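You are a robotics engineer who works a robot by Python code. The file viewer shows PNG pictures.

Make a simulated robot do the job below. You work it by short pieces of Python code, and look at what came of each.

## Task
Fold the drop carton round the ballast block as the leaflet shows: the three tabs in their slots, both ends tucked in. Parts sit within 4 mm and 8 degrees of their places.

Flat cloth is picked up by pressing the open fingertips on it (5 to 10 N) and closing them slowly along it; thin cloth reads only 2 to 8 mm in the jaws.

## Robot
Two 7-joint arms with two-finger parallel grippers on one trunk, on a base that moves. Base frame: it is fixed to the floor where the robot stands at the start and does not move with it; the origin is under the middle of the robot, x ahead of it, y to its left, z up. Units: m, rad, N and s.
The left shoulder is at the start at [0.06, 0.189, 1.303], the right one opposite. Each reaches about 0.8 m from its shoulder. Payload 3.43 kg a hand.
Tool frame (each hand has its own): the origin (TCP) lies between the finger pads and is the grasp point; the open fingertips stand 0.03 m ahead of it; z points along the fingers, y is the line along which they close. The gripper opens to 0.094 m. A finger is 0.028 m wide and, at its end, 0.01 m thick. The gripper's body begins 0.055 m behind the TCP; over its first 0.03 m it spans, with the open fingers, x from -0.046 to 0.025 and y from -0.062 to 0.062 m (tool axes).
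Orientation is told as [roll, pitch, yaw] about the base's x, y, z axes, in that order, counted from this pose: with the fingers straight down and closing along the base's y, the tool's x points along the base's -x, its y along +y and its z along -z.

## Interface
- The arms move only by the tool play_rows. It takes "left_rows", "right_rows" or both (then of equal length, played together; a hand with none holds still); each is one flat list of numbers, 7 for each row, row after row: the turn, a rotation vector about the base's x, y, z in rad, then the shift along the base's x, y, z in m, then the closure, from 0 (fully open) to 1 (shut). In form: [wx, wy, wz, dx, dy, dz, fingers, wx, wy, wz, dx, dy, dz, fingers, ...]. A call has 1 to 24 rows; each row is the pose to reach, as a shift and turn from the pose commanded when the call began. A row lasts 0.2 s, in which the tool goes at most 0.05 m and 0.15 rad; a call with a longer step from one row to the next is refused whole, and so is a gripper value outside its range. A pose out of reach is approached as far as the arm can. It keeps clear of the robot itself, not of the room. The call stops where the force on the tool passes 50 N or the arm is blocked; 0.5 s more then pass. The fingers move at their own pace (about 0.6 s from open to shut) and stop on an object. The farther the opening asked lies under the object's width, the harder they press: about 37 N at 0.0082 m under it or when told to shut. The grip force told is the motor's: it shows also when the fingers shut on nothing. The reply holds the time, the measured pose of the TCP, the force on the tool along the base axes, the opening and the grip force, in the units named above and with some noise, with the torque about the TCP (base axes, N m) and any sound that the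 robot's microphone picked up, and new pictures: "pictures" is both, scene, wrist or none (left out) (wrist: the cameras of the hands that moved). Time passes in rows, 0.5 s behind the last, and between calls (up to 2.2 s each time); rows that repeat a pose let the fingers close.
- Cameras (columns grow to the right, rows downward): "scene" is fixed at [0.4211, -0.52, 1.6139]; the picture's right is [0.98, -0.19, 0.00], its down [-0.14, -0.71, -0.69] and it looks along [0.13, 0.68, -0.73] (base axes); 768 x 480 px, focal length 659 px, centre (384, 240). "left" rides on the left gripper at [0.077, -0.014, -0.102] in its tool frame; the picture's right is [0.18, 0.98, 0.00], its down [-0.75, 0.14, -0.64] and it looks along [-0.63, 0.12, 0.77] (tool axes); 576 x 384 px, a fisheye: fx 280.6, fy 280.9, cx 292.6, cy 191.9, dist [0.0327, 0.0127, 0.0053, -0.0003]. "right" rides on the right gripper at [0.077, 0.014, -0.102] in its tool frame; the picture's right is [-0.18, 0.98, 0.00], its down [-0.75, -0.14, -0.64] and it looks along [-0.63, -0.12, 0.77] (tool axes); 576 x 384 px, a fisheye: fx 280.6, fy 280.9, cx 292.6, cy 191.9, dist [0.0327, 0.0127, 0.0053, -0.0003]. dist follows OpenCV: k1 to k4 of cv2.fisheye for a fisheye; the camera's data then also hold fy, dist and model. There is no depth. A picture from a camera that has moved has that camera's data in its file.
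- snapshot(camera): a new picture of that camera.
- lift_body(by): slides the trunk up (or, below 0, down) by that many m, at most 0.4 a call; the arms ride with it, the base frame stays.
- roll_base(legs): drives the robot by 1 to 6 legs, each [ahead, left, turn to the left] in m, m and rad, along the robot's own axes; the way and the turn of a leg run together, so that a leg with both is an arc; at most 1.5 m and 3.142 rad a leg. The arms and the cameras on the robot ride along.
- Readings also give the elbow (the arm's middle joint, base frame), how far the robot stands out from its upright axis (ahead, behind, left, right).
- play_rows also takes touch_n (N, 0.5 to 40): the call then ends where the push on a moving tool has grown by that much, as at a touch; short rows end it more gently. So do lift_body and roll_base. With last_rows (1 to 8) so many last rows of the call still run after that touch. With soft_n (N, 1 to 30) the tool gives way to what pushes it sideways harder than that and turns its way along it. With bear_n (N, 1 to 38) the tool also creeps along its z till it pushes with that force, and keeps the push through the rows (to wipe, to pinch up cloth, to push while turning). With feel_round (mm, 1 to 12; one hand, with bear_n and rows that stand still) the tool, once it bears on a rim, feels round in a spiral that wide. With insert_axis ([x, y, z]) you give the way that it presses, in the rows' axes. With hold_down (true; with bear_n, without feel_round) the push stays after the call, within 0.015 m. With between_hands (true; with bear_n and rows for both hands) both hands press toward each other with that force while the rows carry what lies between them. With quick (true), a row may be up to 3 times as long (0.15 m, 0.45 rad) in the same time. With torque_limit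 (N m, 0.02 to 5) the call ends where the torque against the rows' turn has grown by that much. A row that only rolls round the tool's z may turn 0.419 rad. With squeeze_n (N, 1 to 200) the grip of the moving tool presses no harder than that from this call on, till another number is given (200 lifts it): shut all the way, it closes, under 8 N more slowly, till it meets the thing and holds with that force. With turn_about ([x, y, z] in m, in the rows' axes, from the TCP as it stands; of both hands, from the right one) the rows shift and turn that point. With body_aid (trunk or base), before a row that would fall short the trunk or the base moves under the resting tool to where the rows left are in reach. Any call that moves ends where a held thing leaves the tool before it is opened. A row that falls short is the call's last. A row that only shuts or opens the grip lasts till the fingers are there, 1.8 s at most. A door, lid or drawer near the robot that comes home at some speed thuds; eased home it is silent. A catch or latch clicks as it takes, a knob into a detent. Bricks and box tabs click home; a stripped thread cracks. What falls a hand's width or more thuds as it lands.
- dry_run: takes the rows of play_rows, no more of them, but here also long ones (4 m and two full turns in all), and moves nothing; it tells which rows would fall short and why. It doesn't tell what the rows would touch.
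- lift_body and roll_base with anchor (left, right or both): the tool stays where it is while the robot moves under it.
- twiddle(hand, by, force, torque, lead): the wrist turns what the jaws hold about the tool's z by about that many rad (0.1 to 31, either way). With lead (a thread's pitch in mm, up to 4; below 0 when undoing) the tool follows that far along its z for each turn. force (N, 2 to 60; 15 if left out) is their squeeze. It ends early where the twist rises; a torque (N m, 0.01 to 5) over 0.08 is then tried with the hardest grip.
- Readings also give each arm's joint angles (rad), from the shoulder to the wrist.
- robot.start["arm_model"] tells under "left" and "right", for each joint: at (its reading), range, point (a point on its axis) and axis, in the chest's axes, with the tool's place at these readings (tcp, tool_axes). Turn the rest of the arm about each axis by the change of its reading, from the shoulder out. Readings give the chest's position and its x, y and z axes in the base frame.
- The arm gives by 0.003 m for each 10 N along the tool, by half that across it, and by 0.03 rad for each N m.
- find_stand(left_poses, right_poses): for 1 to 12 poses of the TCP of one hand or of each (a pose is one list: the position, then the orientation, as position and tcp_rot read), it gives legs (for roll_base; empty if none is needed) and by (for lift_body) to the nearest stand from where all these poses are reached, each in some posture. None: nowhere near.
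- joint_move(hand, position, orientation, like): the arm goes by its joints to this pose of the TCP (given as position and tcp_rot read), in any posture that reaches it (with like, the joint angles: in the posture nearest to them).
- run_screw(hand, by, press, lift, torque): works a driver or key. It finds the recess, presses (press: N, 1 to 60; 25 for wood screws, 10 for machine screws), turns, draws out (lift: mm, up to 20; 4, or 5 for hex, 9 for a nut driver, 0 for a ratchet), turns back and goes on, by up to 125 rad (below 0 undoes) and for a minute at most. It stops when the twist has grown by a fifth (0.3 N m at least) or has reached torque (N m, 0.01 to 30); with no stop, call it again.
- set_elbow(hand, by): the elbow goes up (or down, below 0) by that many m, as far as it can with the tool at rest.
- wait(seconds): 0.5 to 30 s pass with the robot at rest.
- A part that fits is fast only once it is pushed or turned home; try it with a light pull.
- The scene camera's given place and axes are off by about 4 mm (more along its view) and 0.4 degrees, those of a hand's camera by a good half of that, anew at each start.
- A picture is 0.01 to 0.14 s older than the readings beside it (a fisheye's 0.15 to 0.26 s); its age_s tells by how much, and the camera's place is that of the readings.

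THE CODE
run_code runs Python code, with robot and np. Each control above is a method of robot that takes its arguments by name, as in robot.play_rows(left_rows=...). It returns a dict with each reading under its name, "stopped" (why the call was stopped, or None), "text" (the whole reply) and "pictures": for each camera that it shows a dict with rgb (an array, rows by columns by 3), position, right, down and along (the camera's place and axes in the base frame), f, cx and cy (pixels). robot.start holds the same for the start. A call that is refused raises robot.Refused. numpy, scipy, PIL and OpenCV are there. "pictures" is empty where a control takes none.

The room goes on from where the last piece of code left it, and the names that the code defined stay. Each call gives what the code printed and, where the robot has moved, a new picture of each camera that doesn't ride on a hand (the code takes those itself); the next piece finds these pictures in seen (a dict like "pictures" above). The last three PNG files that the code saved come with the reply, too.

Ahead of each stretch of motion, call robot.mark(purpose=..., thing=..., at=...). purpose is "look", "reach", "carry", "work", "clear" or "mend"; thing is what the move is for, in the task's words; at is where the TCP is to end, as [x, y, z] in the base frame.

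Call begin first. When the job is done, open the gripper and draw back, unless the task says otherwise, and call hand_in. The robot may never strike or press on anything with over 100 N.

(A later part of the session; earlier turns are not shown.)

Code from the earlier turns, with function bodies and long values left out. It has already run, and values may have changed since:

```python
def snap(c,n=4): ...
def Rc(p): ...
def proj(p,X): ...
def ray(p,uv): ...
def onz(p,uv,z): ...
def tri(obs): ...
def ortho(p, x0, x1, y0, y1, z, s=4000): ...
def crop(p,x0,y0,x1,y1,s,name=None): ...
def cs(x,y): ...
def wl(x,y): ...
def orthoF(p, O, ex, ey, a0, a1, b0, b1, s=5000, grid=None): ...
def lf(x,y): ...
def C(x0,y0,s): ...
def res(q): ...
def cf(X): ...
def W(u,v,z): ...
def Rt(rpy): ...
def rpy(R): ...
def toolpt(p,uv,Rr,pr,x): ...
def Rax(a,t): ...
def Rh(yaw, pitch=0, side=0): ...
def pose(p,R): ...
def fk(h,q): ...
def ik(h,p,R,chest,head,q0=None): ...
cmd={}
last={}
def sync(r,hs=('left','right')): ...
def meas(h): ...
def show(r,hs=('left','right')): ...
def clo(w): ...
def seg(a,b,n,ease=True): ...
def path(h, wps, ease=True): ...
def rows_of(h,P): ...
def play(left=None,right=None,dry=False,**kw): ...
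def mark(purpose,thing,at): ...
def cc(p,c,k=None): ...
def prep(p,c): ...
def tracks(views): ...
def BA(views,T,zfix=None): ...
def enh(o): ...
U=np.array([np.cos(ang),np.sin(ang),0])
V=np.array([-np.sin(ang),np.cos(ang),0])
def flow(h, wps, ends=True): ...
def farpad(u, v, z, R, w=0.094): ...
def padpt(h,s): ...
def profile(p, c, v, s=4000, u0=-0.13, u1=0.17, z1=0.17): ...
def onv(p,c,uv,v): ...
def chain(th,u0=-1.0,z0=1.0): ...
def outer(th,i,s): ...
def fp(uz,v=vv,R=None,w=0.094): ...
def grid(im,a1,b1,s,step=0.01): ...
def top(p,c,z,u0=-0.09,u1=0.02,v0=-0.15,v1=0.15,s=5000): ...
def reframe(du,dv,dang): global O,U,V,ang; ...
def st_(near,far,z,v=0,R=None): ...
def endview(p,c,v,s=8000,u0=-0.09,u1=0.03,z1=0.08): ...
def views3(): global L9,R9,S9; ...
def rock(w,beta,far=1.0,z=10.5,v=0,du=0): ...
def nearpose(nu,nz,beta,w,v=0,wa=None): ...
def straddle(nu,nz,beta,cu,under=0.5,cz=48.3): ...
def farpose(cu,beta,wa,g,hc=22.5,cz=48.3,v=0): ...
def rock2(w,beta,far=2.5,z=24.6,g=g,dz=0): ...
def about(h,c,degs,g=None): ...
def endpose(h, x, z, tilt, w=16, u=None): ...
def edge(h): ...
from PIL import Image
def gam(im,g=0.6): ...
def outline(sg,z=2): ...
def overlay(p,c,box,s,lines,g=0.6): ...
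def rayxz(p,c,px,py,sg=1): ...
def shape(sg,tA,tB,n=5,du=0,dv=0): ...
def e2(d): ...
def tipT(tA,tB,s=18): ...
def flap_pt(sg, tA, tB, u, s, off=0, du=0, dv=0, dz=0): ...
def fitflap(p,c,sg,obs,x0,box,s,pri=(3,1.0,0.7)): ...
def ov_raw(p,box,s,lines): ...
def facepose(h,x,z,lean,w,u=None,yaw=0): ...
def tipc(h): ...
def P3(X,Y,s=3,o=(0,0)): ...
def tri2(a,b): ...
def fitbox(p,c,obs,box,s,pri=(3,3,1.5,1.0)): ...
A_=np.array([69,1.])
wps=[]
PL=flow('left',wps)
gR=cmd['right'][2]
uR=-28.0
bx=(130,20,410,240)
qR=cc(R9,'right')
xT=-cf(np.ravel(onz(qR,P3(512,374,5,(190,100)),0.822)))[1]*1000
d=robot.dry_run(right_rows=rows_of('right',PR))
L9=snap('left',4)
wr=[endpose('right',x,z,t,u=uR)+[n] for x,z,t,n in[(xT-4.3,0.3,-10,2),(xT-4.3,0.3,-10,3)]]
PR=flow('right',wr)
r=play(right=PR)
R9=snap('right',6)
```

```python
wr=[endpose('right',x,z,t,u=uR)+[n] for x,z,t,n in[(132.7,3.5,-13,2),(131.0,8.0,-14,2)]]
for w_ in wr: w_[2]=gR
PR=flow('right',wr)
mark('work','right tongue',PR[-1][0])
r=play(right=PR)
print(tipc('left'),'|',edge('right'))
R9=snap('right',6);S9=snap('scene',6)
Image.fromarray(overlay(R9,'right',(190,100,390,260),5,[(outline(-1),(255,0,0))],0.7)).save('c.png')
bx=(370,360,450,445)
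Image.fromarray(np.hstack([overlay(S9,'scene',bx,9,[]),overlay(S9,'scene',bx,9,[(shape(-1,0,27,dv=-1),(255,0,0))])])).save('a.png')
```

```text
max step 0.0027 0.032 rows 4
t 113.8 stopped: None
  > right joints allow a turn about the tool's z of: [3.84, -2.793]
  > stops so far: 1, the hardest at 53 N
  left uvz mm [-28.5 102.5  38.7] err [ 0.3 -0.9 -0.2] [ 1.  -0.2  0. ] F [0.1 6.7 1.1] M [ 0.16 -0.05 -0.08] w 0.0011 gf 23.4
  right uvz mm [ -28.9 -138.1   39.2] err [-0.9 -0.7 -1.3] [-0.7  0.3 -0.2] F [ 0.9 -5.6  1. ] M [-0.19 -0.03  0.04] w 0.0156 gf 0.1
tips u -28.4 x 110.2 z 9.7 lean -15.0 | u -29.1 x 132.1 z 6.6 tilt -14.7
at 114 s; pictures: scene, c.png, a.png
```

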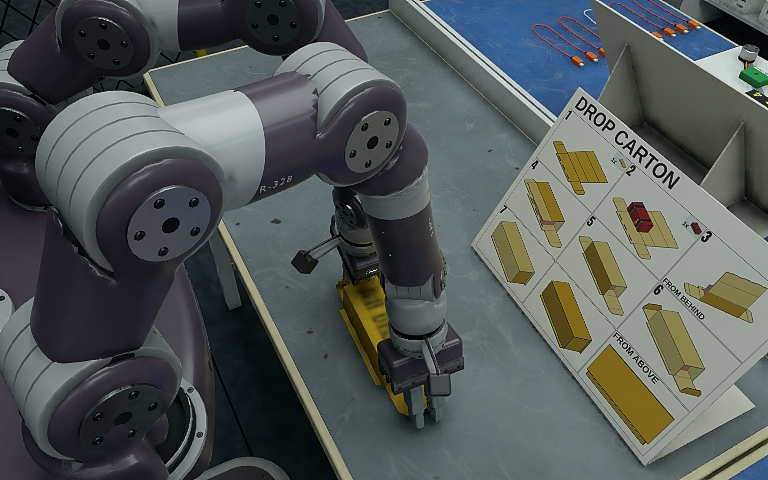

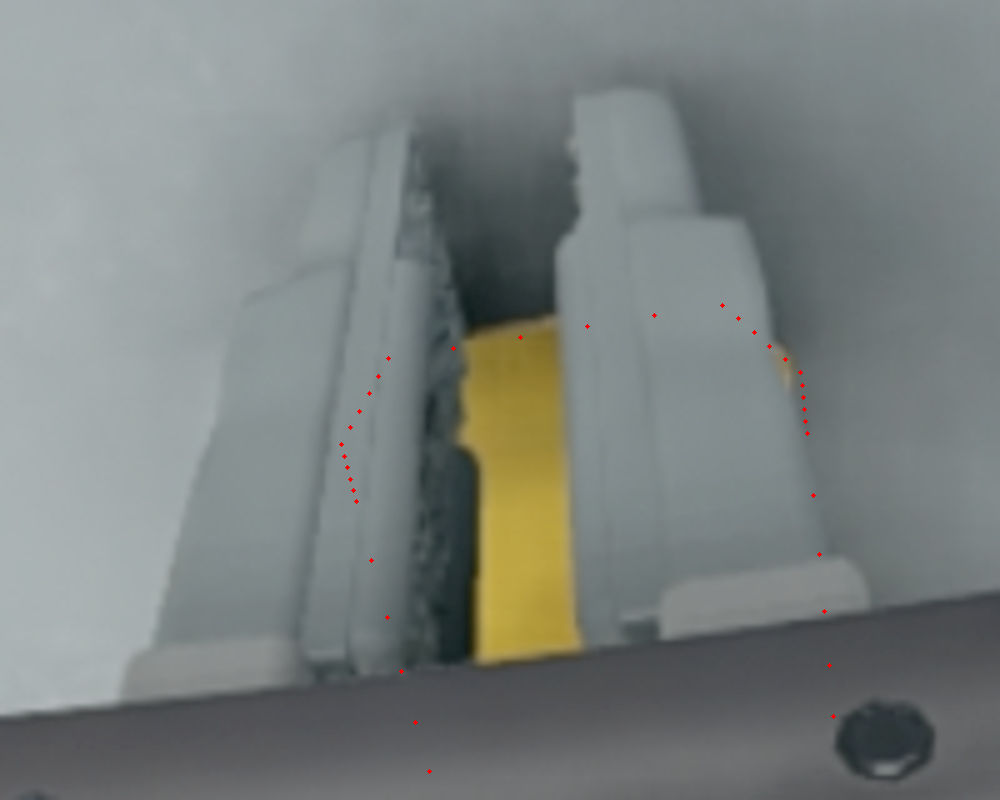

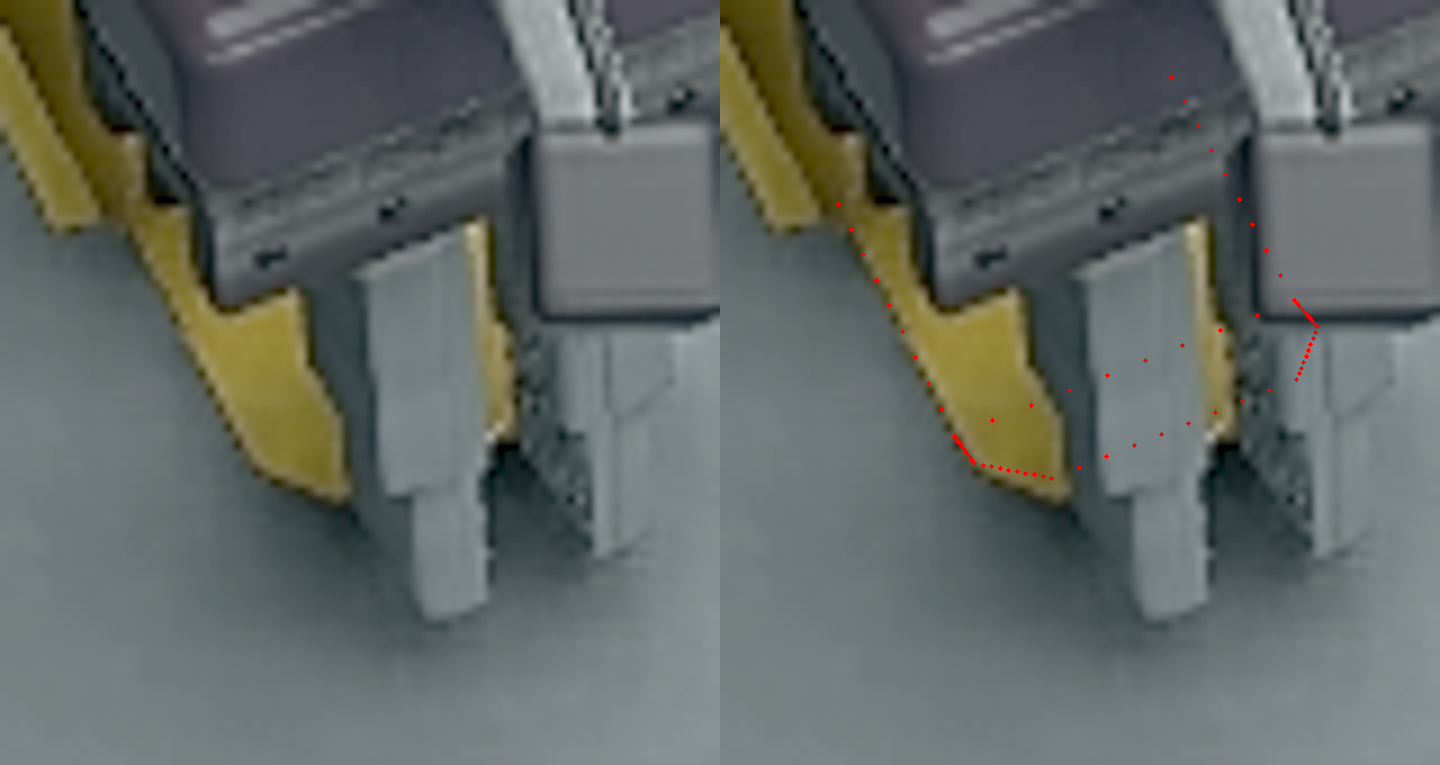

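```python
Bc=np.array([116.5,1.]);wr=[]
for ph,t,n in[(42,-13,2),(64,-9,2),(86,-4,2),(106,0,2)]:
    q=Bc+16.4*e2(ph);w_=endpose('right',q[0],q[1],t,u=uR);w_[2]=gR;wr.append(w_+[n])
PR=flow('right',wr)
d=robot.dry_run(right_rows=rows_of('right',PR));print(d['text'][:300])
mark('work','right tongue',PR[-1][0])
r=play(right=PR)
print(tipc('left'),'|',edge('right'))
R9=snap('right',6);S9=snap('scene',6)
Image.fromarray(overlay(R9,'right',(190,100,390,260),5,[(shape(-1,0,105,dv=-3),(255,0,0))],0.7)).save('c.png')
bx=(370,360,450,445)
Image.fromarray(np.hstack([overlay(S9,'scene',bx,9,[]),overlay(S9,'scene',bx,9,[(shape(-1,0,105,dv=-2),(255,0,0))])])).save('a.png')
```

```text
max step 0.0023 0.044 rows 8
every row is in reach
t 115.8 stopped: None
  > right joints allow a turn about the tool's z of: [4.363, -4.014]
  > stops so far: 1, the hardest at 53 N
  left uvz mm [-30.  100.9  38.5] err [-1.2 -2.5 -0.4] [ 0.4 -0.2  0.2] F [-0.4  0.3  0.5] M [ 0.05 -0.01 -0.05] w 0.0011 gf 24.1
  right uvz mm [ -26.9 -125.8   46. ] err [ 1.1  0.2 -0.8] [-0.4  0.1 -0. ] F [-0.3  1.   0.2] M [0.02 0.05 0.01] w 0.0157 gf 0.1
tips u -30.0 x 108.3 z 9.4 lean -14.4 | u -27.0 x 112.0 z 15.9 tilt -0.4
at 116 s; pictures: scene, c.png, a.png
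```

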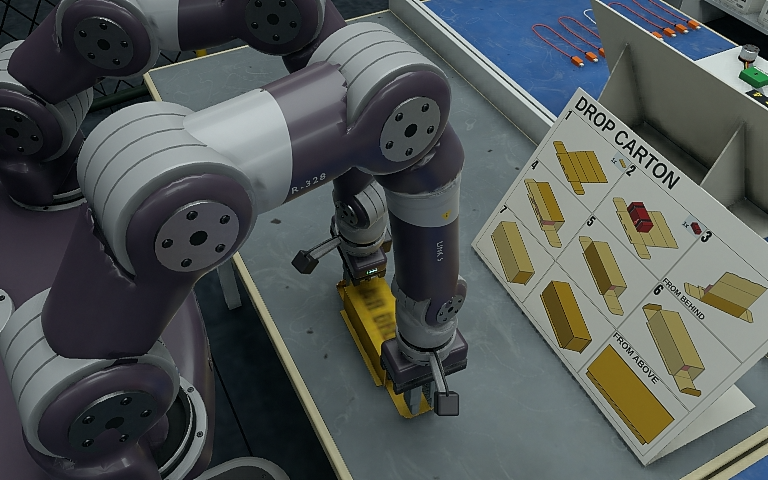

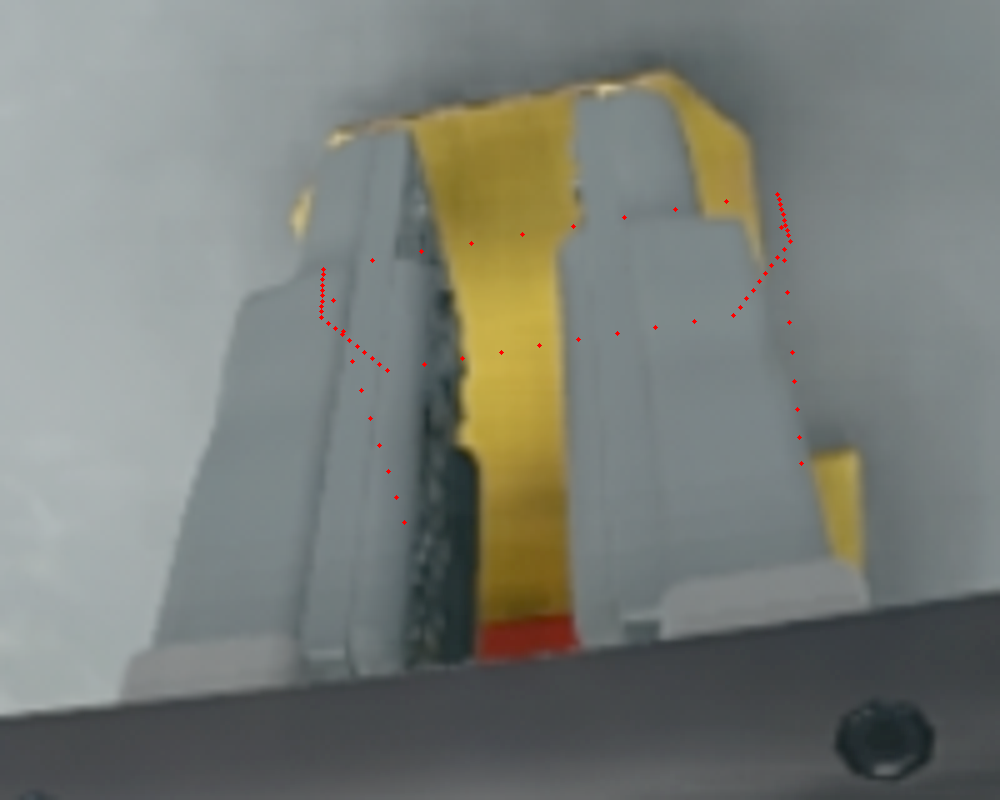

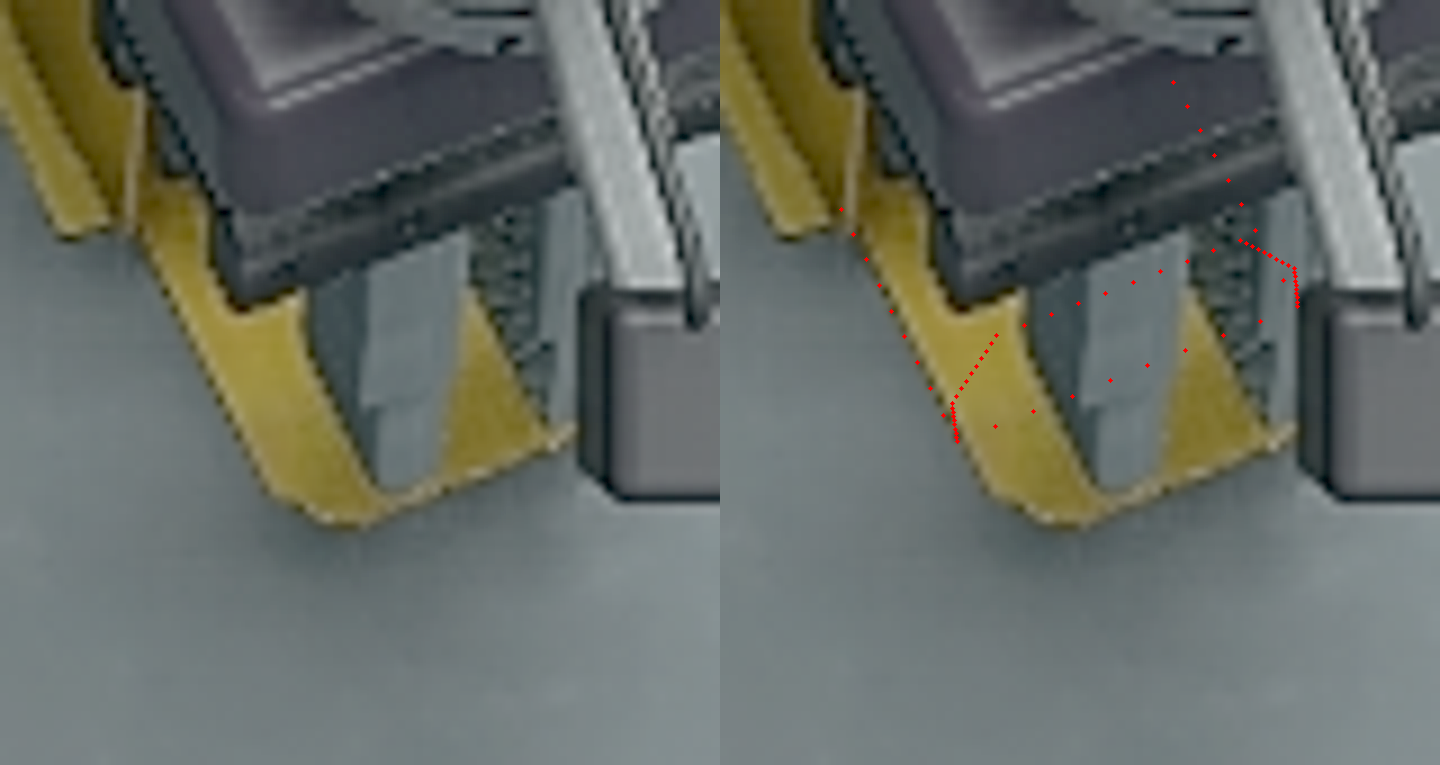

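```python
qR=cc(R9,'right');qS=cc(S9,'scene')
print('tip',tri2((qR,P3(668,72,5,(190,100))),(qS,P3(357,522,9,(370,360)))),'cham',tri2((qR,P3(749,135,5,(190,100))),(qS,P3(278,490,9,(370,360)))))
obs=[((-20,61,-0.5),(668,72)),((20,61,-0.5),(331,137)),((-28.25,51,-1),(749,135)),((28.25,51,-1),(296,207))]
x=fitflap(R9,'right',-1,obs,[0,15],(190,100),5,pri=(3,3,1))
for tB in(5,10,15,20,25):
    pass
bx=(385,385,445,425)
Image.fromarray(np.vstack([overlay(S9,'scene',bx,12,[(shape(-1,0,t,dv=-2.5),(255,0,0))]) for t in(8,18)])).save('a.png')
gam(crop(R9,230,100,380,260,7),0.7).save('c.png')
for nm,xy,z in[('lipR',(860,450),2)]: print(nm,(cf(np.ravel(onz(qR,P3(*xy,5,(190,100)),0.82+z/1000)))*1000).round(1))
print('lip scene',(cf(np.ravel(onz(qS,P3(58,238,9,(370,360)),0.822)))*1000).round(1))
```

```text
tip [ -46.6 -134.6    0. ] cham [ -55.1 -125.1   -0. ]
tA,tB,du,dv,dz [-8.8 21.5  2.5 -2.8 -0. ] +- [2.2 4.7 0.2 0.6 1. ] res [ 0.7  1.   1.3 -1.  -0.8 -0.9 -1.2  1.   0.8 -0.9 -0. ]
lipR [-65.9 -75.6   2. ]
lip scene [-68.6 -74.3   2. ]
at 116 s; pictures: a.png, c.png
```

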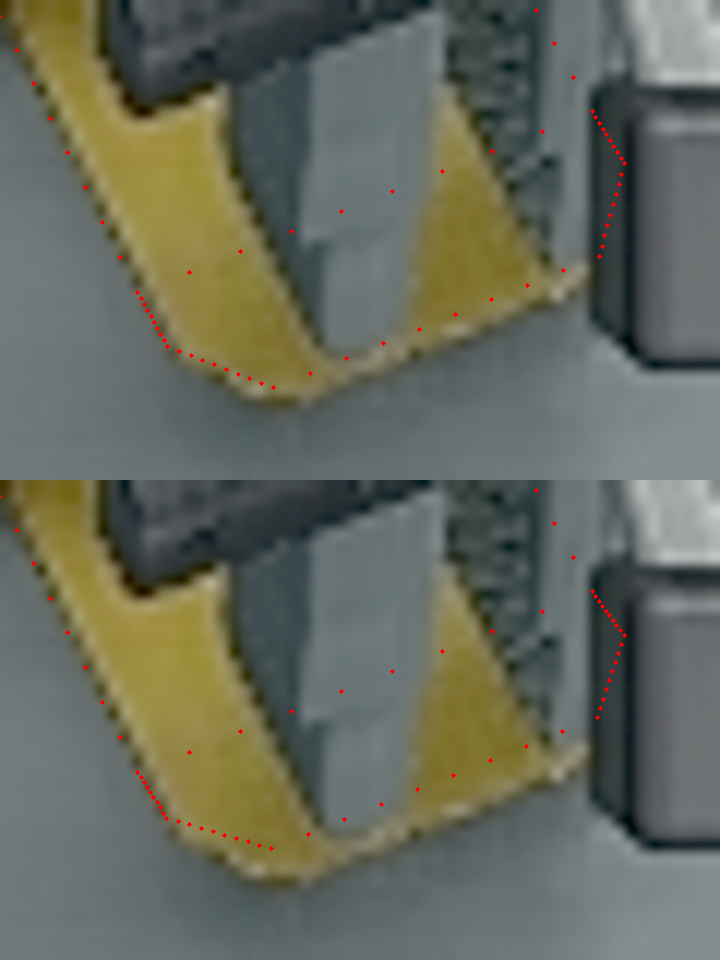

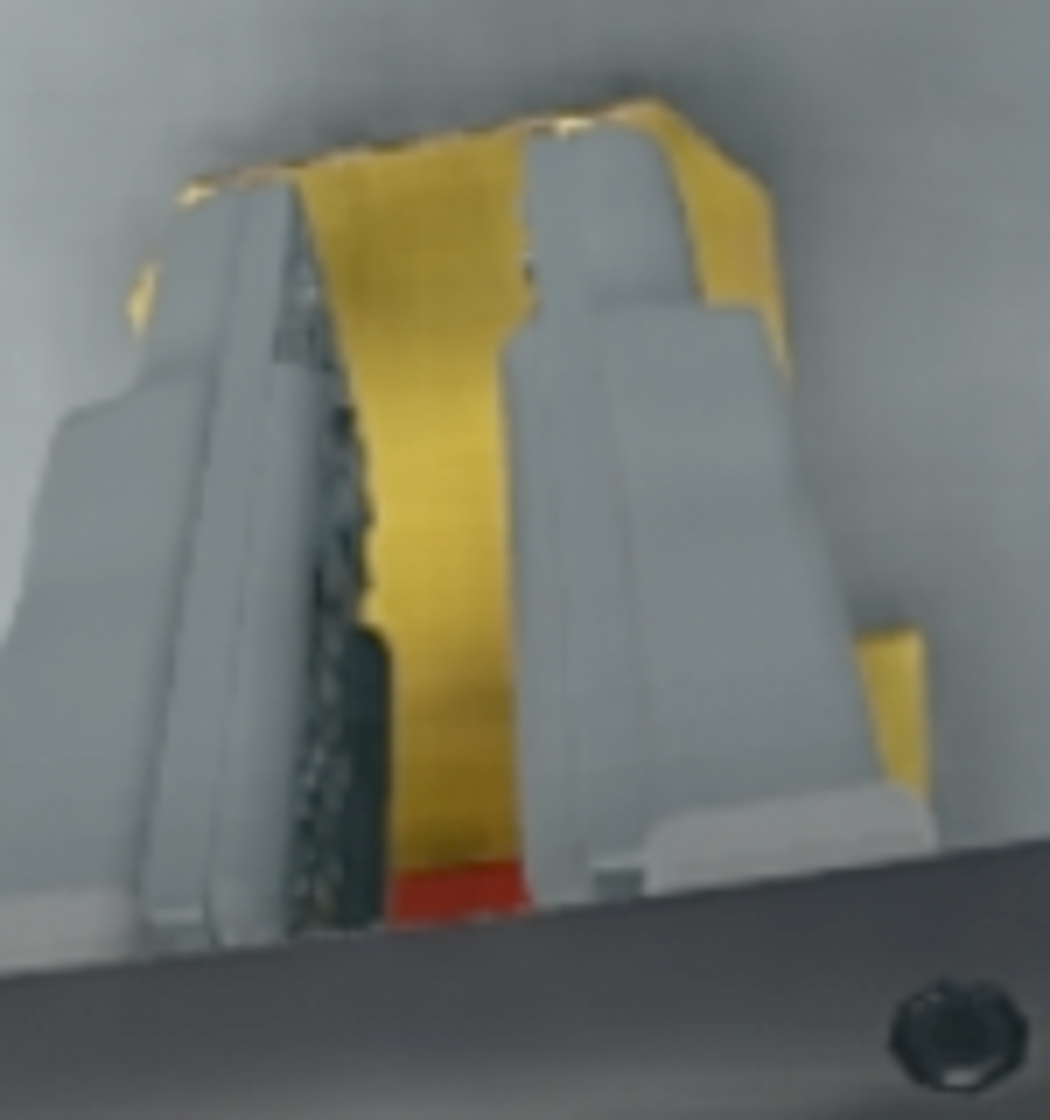

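```python
def z2(q,xy,s,o,z=2): return (cf(np.ravel(onz(q,P3(*xy,s,o),0.82+z/1000)))*1000).round(1)
print('wrist tipF',z2(qR,(652,108),7,(230,100)),'tipB',z2(qR,(190,197),7,(230,100)),'chF',z2(qR,(768,193),7,(230,100)),'lip',z2(qR,(922,634),7,(230,100)))
print('scene tipF',z2(qS,(290,388),12,(385,385)),'chF',z2(qS,(178,350),12,(385,385)))
L9=snap('left',10)
print(proj(cc(L9,'left'),W(-0.05,-0.135,0.002)))
Image.fromarray(L9['rgb']).resize((1152,768),Image.BICUBIC).save('b.png')
```

```text
wrist tipF [ -46.2 -135.     2. ] tipB [  -7.5 -134.3    2. ] chF [ -54.8 -125.6    2. ] lip [-65.7 -75.1   2. ]
scene tipF [ -47.3 -134.4    2. ] chF [ -56.7 -125.3    2. ]
[[-101.89634062  123.6208985 ]]
at 116 s; pictures: b.png
```

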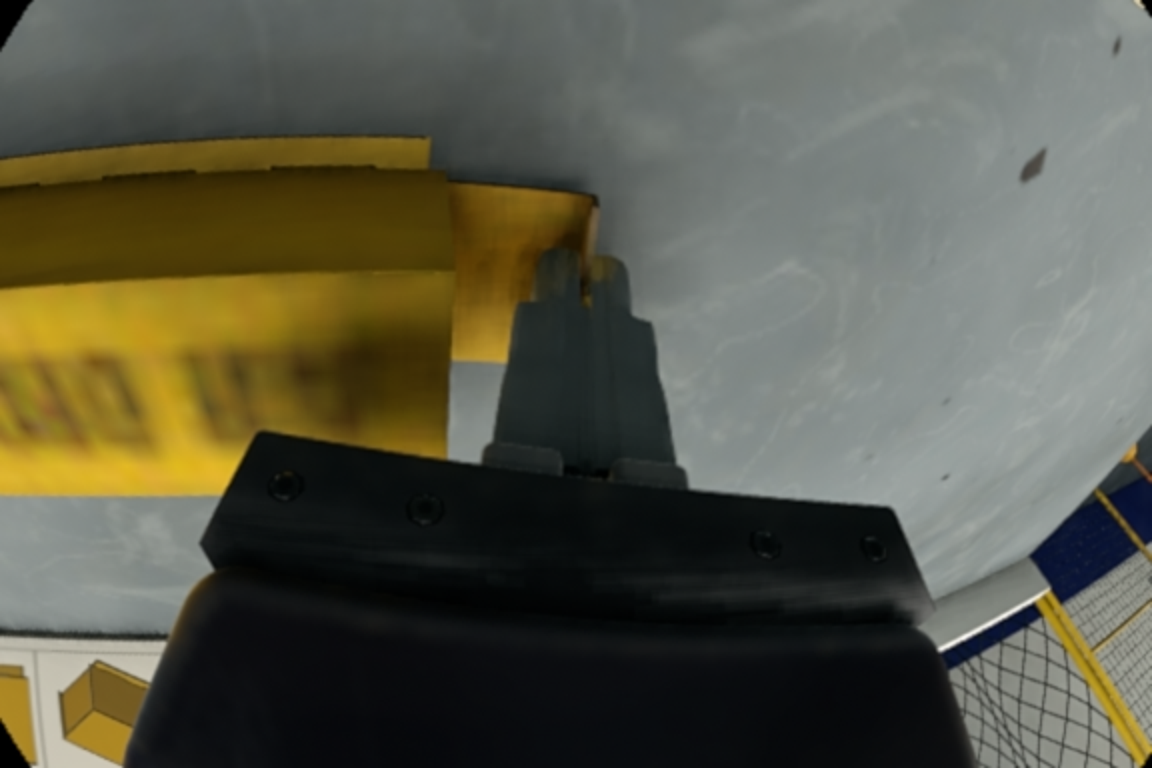

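```python
sync(last,['right']);uR=-27.5
pts=[(131,13,-4,3),(139.5,4,-10,2),(138.5,-0.1,-12,2),(132.6,0.2,-12,3),(132.2,3.5,-12,2),(130.6,7,-8,2),(128,9.3,0,2),(123,10.3,4,2),(116.5,10.3,3,2),(112.5,9.7,2,2),(112.5,9.7,2,2)]
wr=[endpose('right',x,z,t,u=uR)+[n] for x,z,t,n in pts]
for w_ in wr: w_[2]=gR
PR=flow('right',wr)
d=robot.dry_run(right_rows=rows_of('right',PR));print(d['text'][:300])
mark('mend','right tongue',PR[-1][0])
r=play(right=PR)
print(tipc('left'),'|',edge('right'),r['left_mean force'],r['right_mean force'])
R9=snap('right',6);S9=snap('scene',6)
Image.fromarray(overlay(R9,'right',(190,100,390,260),5,[(shape(-1,0,115,dv=-4,du=2),(255,0,0))],0.7)).save('c.png')
bx=(370,360,450,445)
Image.fromarray(np.hstack([overlay(S9,'scene',bx,9,[]),overlay(S9,'scene',bx,9,[(shape(-1,0,115,dv=-4),(255,0,0))])])).save('a.png')
```

```text
max step 0.007 0.07 rows 24
every row is in reach
t 120.6 stopped: None
  > right joints allow a turn about the tool's z of: [6.283, -1.396]
  > stops so far: 1, the hardest at 53 N
  left uvz mm [-30.1 100.7  38.5] err [-1.3 -2.7 -0.4] [ 0.4 -0.2  0.2] F [-0.1  0.3  0.7] M [ 0.02  0.01 -0.03] w 0.0011 gf 23.8
  right uvz mm [ -28.9 -127.2   38.7] err [-1.4  0.3 -0.5] [ 0.3  0.1 -0.2] F [-0.3 -0.4 -0.3] M [-0.02 -0.04  0.01] w 0.0157 gf 0.2
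tips u -30.0 x 108.1 z 9.4 lean -14.4 | u -28.9 x 112.0 z 9.3 tilt 2.3 [-0.6, 0.61, 0.69] [-0.06, -0.09, 0.15]
at 121 s; pictures: scene, c.png, a.png
```

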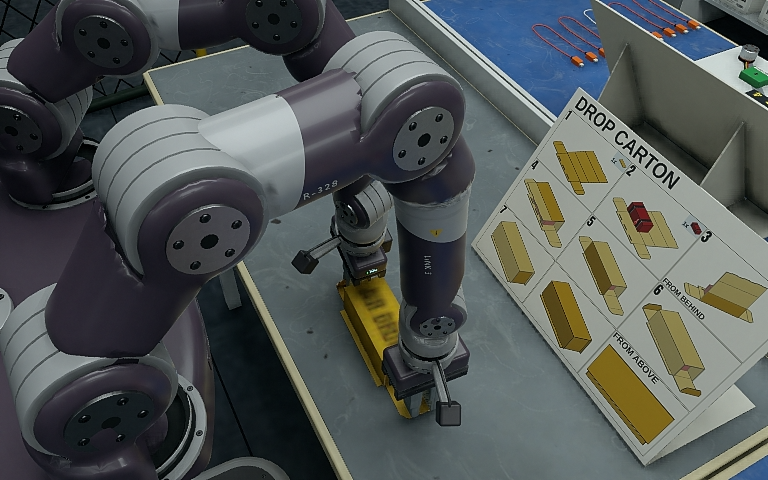

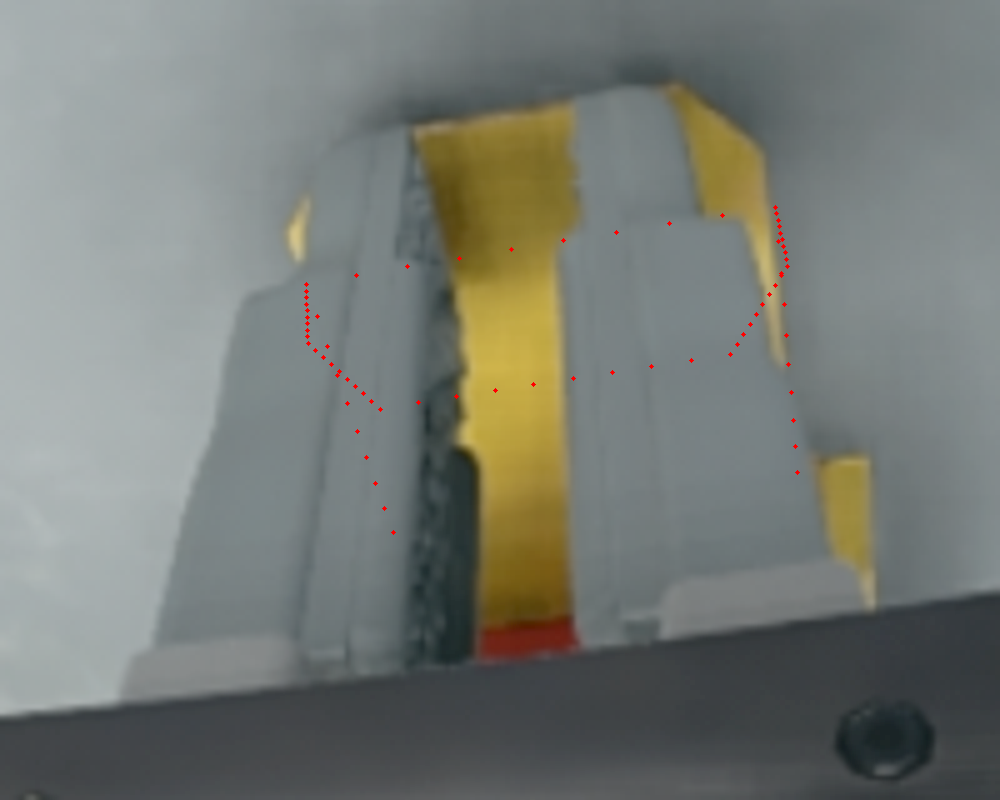

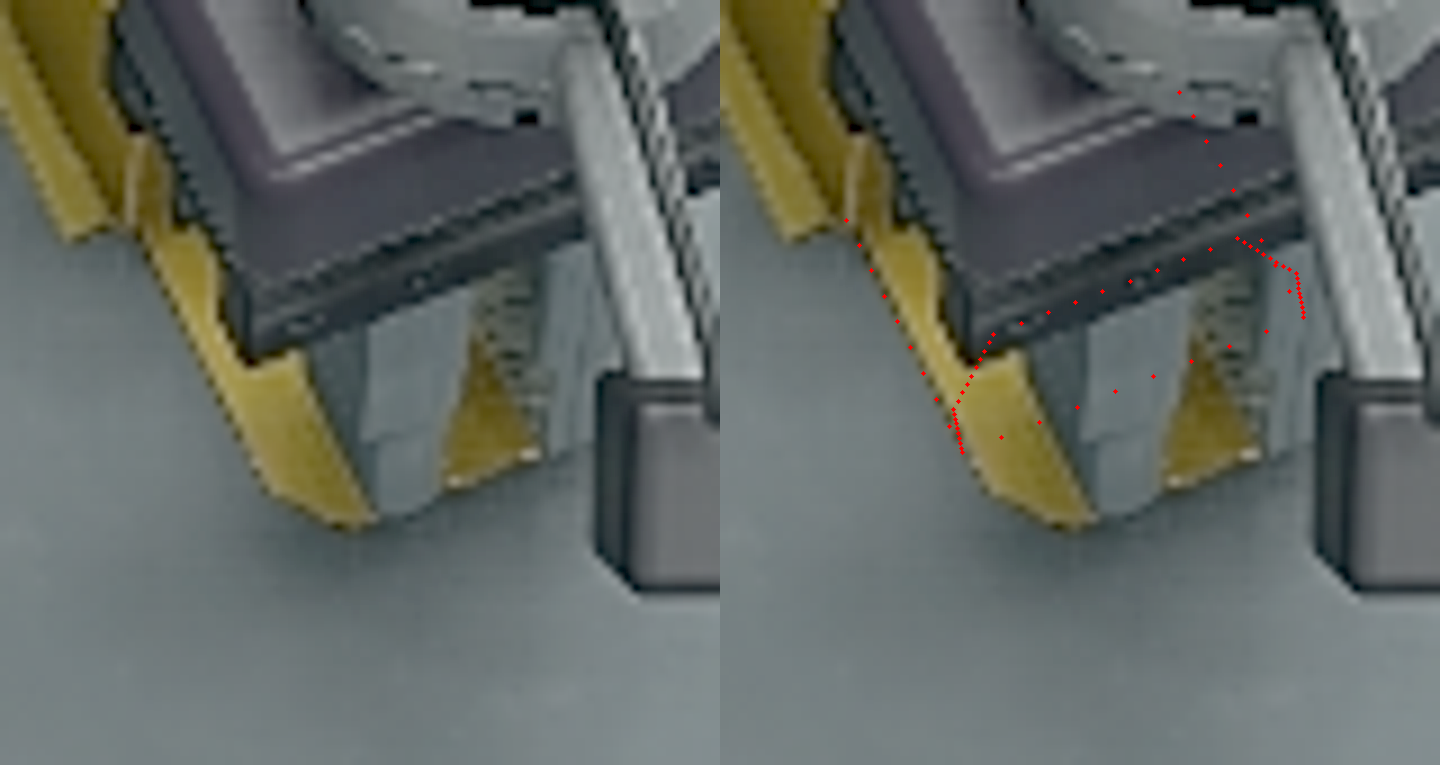

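```python
sync(last,['right'])
pts=[(128,10,-2,3),(140,7,-6,3),(140.5,-0.6,-7,3),(139,-0.8,-7,1),(133.2,-0.6,-7,3),(133.2,-0.6,-7,3)]
wr=[endpose('right',x,z,t,u=uR)+[n] for x,z,t,n in pts]
for w_ in wr: w_[2]=gR
PR=flow('right',wr)
mark('mend','right tongue',PR[-1][0])
r=play(right=PR)
print(tipc('left'),'|',edge('right'),r['left_mean force'],r['right_mean force'])
R9=snap('right',8);S9=snap('scene',8)
gam(crop(R9,230,100,380,260,7),0.7).save('c.png')
bx=(380,375,450,445)
gam(crop(S9,*bx,14),0.7).save('a.png')
```

```text
max step 0.0052 0.027 rows 16
t 124.1 stopped: None
  > right joints allow a turn about the tool's z of: [4.189, -3.142]
  > stops so far: 1, the hardest at 53 N
  left uvz mm [-30.3 101.1  38.5] err [-1.5 -2.3 -0.4] [ 0.8 -0.2  0.2] F [0.3 2.5 1.2] M [ 0.06 -0.04  0.03] w 0.0011 gf 23.4
  right uvz mm [ -27.1 -145.2   31.3] err [ 0.4 -1.7  0.4] [-0.2  0.3  0.3] F [-0.8 -4.5  2.8] M [-0.12 -0.    0.03] w 0.0158 gf 0.0
tips u -30.2 x 108.8 z 9.5 lean -14.8 | u -27.3 x 135.0 z -0.2 tilt -7.2 [-0.34, 3.14, 0.92] [0.26, -5.13, 3.29]
at 124 s; pictures: scene, c.png, a.png
```

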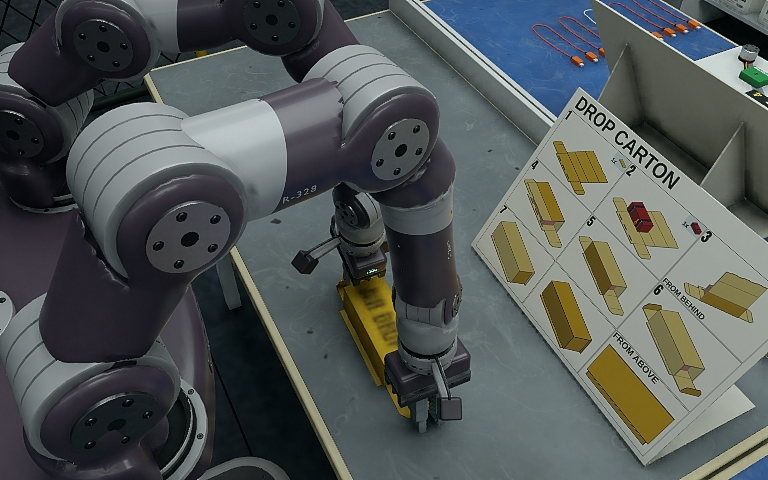

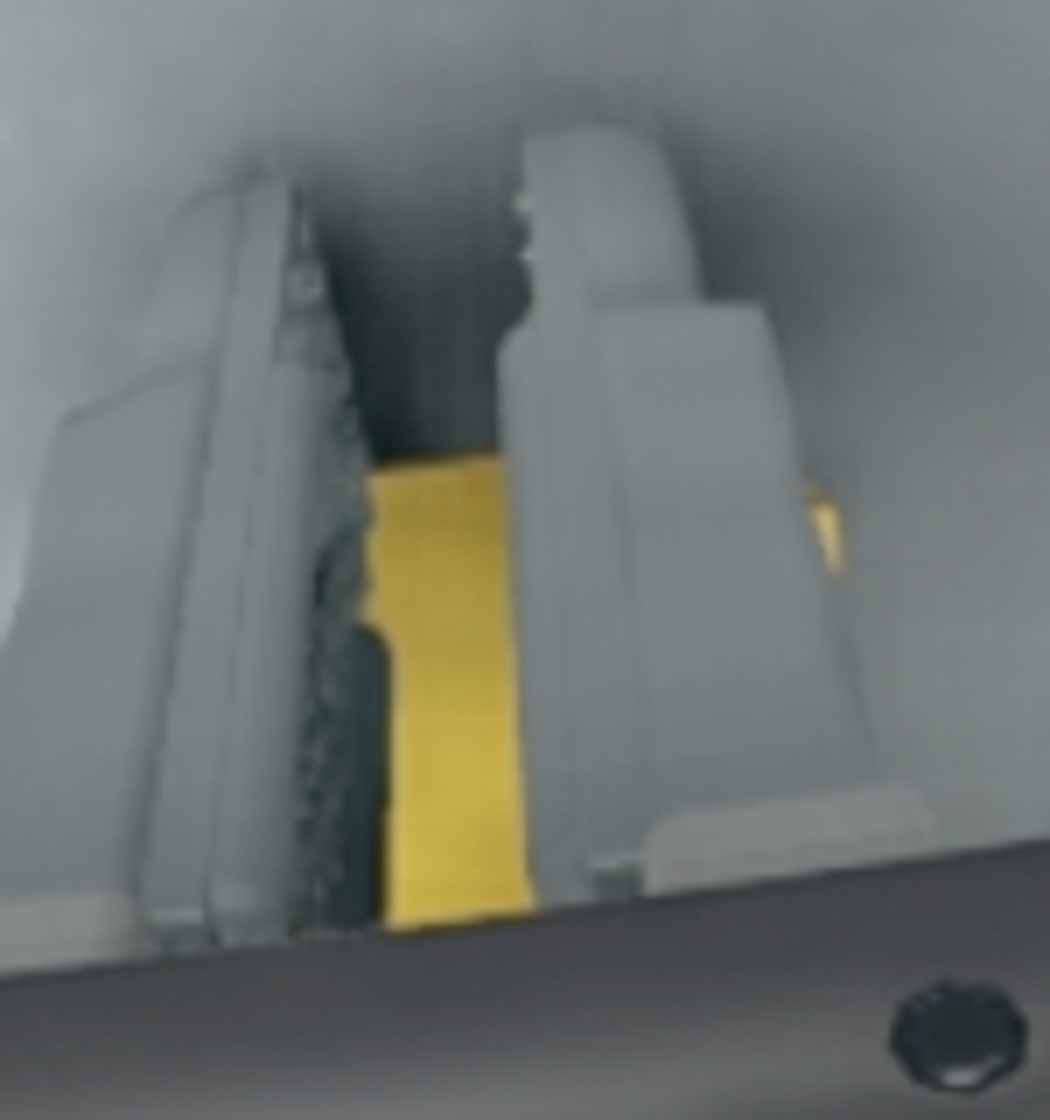

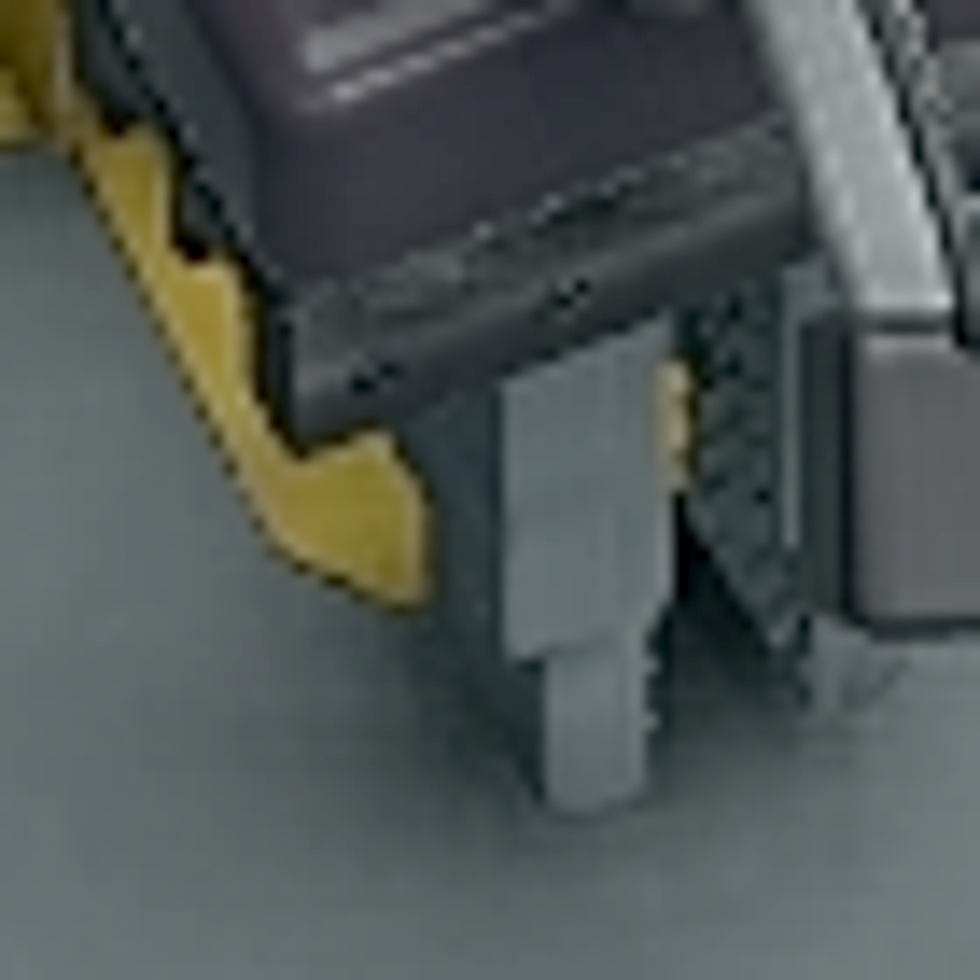

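```python
pts=[(131.6,-0.2,-2,2),(130.5,4,3,2),(126.5,10,6,2),(121,20,11,2),(113,30,18,2),(105,37,24,2),(100.5,39.5,26,2),(100.5,39.5,26,6)]
wr=[endpose('right',x,z,t,u=uR)+[n] for x,z,t,n in pts]
for w_ in wr: w_[2]=gR
PR=flow('right',wr)
p,R,g_=cmd['left'];cB=p+R@np.array([0,0,0.036])
Rr=Rax(U,-9)
PL=flow('left',[[p,R,g_,8],[cB+Rr@(p-cB),Rr@R,g_,6],[cB+Rr@(p-cB),Rr@R,g_,6]])
print('left lean to',np.degrees(np.arcsin(-PL[-1][1][:,2]@V)))
d=robot.dry_run(left_rows=rows_of('left',PL),right_rows=rows_of('right',PR));print(d['text'][:300])
mark('work','right end flap',PR[-1][0])
r=play(left=PL,right=PR)
print(tipc('left'),'|',edge('right'),r['left_mean force'],r['right_mean force'])
R9=snap('right',8);S9=snap('scene',8)
gam(crop(R9,210,60,400,260,6),0.7).save('c.png')
bx=(360,330,460,445)
gam(crop(S9,*bx,9),0.7).save('a.png')
```

```text
max step 0.0047 0.062 rows 20
max step 0.0014 0.038 rows 20
left lean to -5.000000000000015
every row is in reach
t 128.5 stopped: None
  > left joints allow a turn about the tool's z of: [4.014, -2.443]
  > right joints allow a turn about the tool's z of: [2.967, -2.967]
  > stops so far: 1, the hardest at 53 N
  left uvz mm [-28.6 107.3  40.1] err [ 0.2 -1.6  0.2] [ 0.6 -0.1 -0.1] F [-0.5  0.   1.1] M [-0.02 -0.07 -0.06] w 0.0011 gf 24.0
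  right uvz mm [ -27.1 -127.1   60.7] err [ 0.4 -0.8  0.4] [-0.1 -0.   0.2] F [-0.8  0.2 -0.5] M [ 0.01  0.02 -0.02] w 0.0158 gf 0.1
tips u -28.6 x 110.2 z 10.2 lean -5.6 | u -27.2 x 101.4 z 39.8 tilt 25.9 [-0.12, 0.2, 0.54] [0.29, -0.32, 0.03]
at 129 s; pictures: scene, c.png, a.png
```

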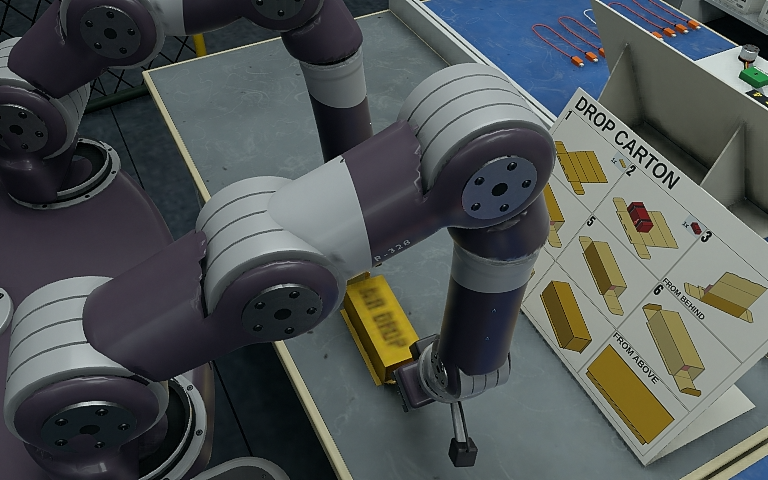

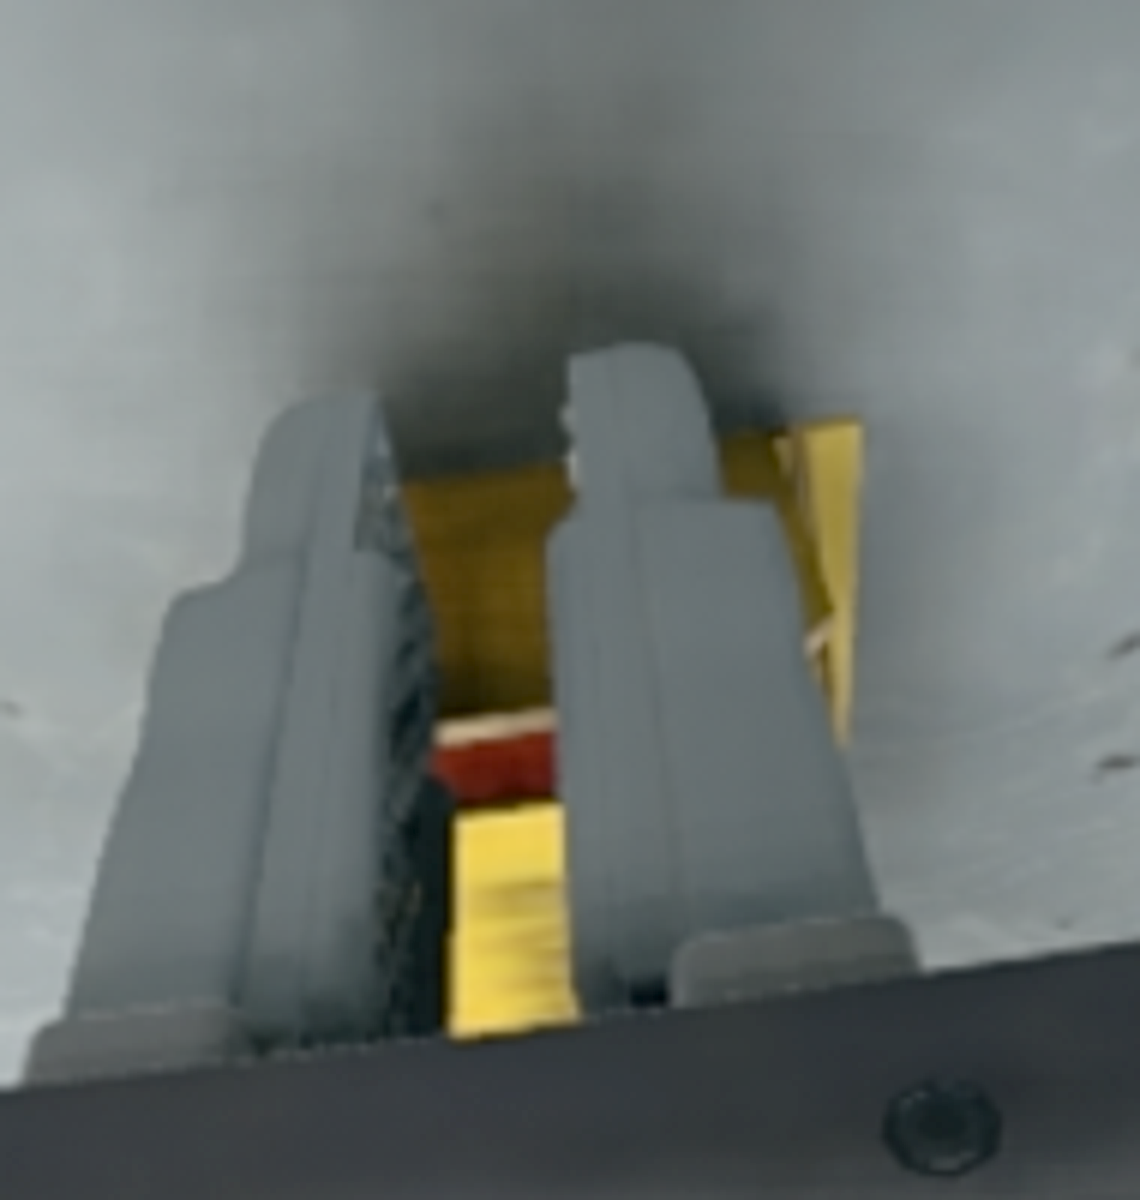

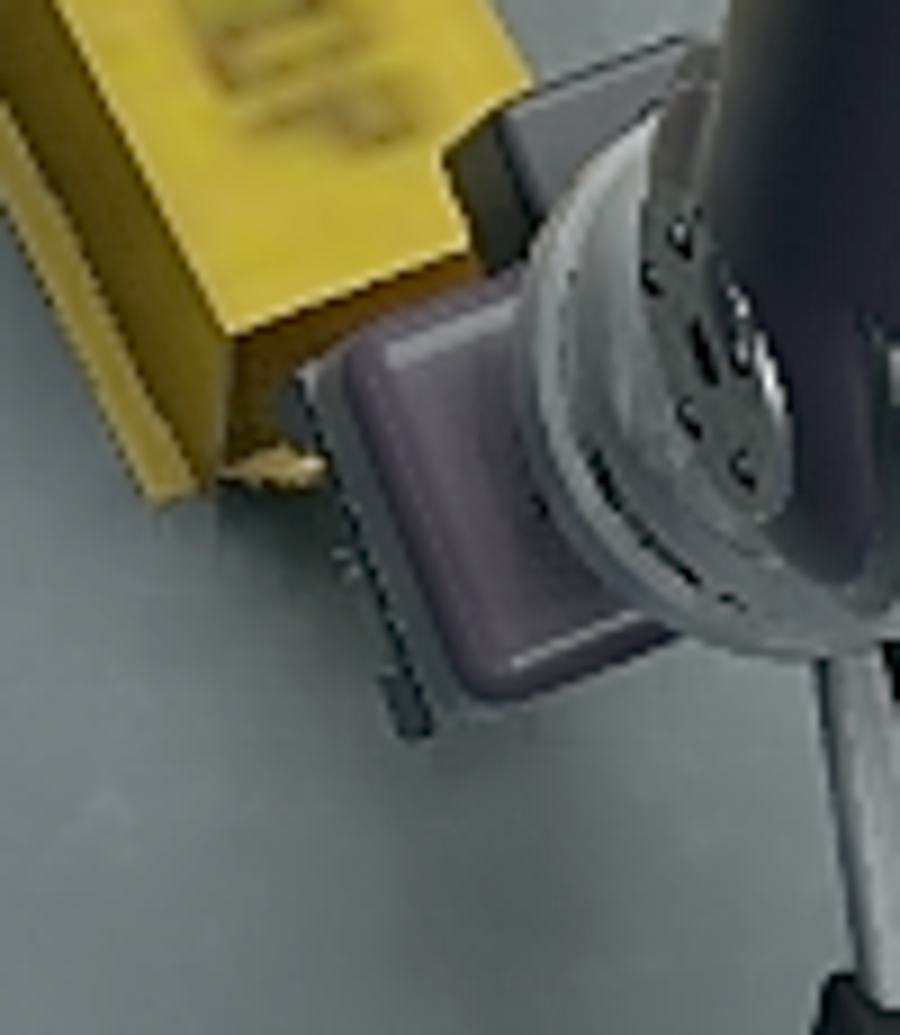

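```python
qR=cc(R9,'right');qS=cc(S9,'scene');bx=(210,60,400,260)
def rayline(q,xy,s,o,zs=(20,30,40,50,60)):
    return [tuple((cf(np.ravel(onz(q,P3(*xy,s,o),0.82+z/1000)))*1000).round(1)) for z in zs]
for nm,xy in[('tip outer',(495,716)),('tip inner',(495,740)),('cham',(831,618)),('top edge',(505,805))]: print(nm,[tuple(map(float,a)) for a in rayline(qR,xy,6,(210,60))])
print('base',z2(qR,(480,472),6,(210,60),0.5),'lip',z2(qR,(862,422),6,(210,60)))
ims=[]
for tA,tB in[(45,25),(52,8),(38,45)]:
    ims.append(np.vstack([overlay(R9,'right',(270,115,370,205),6,[(shape(-1,tA,tB,dv=-4,du=2),(255,0,0))],0.7),overlay(S9,'scene',(370,355,420,400),12,[(shape(-1,tA,tB,dv=-4),(255,0,0))],0.7)]))
Image.fromarray(np.hstack(ims)).save('a.png')
```

```text
tip outer [(-15.4, -50.2, 20.0), (-17.8, -69.7, 30.0), (-20.2, -89.3, 40.0), (-22.6, -108.8, 50.0), (-25.0, -128.3, 60.0)]
tip inner [(-14.3, -43.4, 20.0), (-16.8, -63.6, 30.0), (-19.3, -83.8, 40.0), (-21.8, -104.0, 50.0), (-24.3, -124.3, 60.0)]
cham [(-58.7, -62.8, 20.0), (-56.7, -81.0, 30.0), (-54.6, -99.3, 40.0), (-52.6, -117.5, 50.0), (-50.6, -135.8, 60.0)]
top edge [(-12.2, -22.1, 20.0), (-14.9, -44.5, 30.0), (-17.7, -66.9, 40.0), (-20.4, -89.3, 50.0), (-23.1, -111.7, 60.0)]
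base [-19.6 -76.3   0.5] lip [-65.6 -76.7   2. ]
at 129 s; pictures: a.png
```

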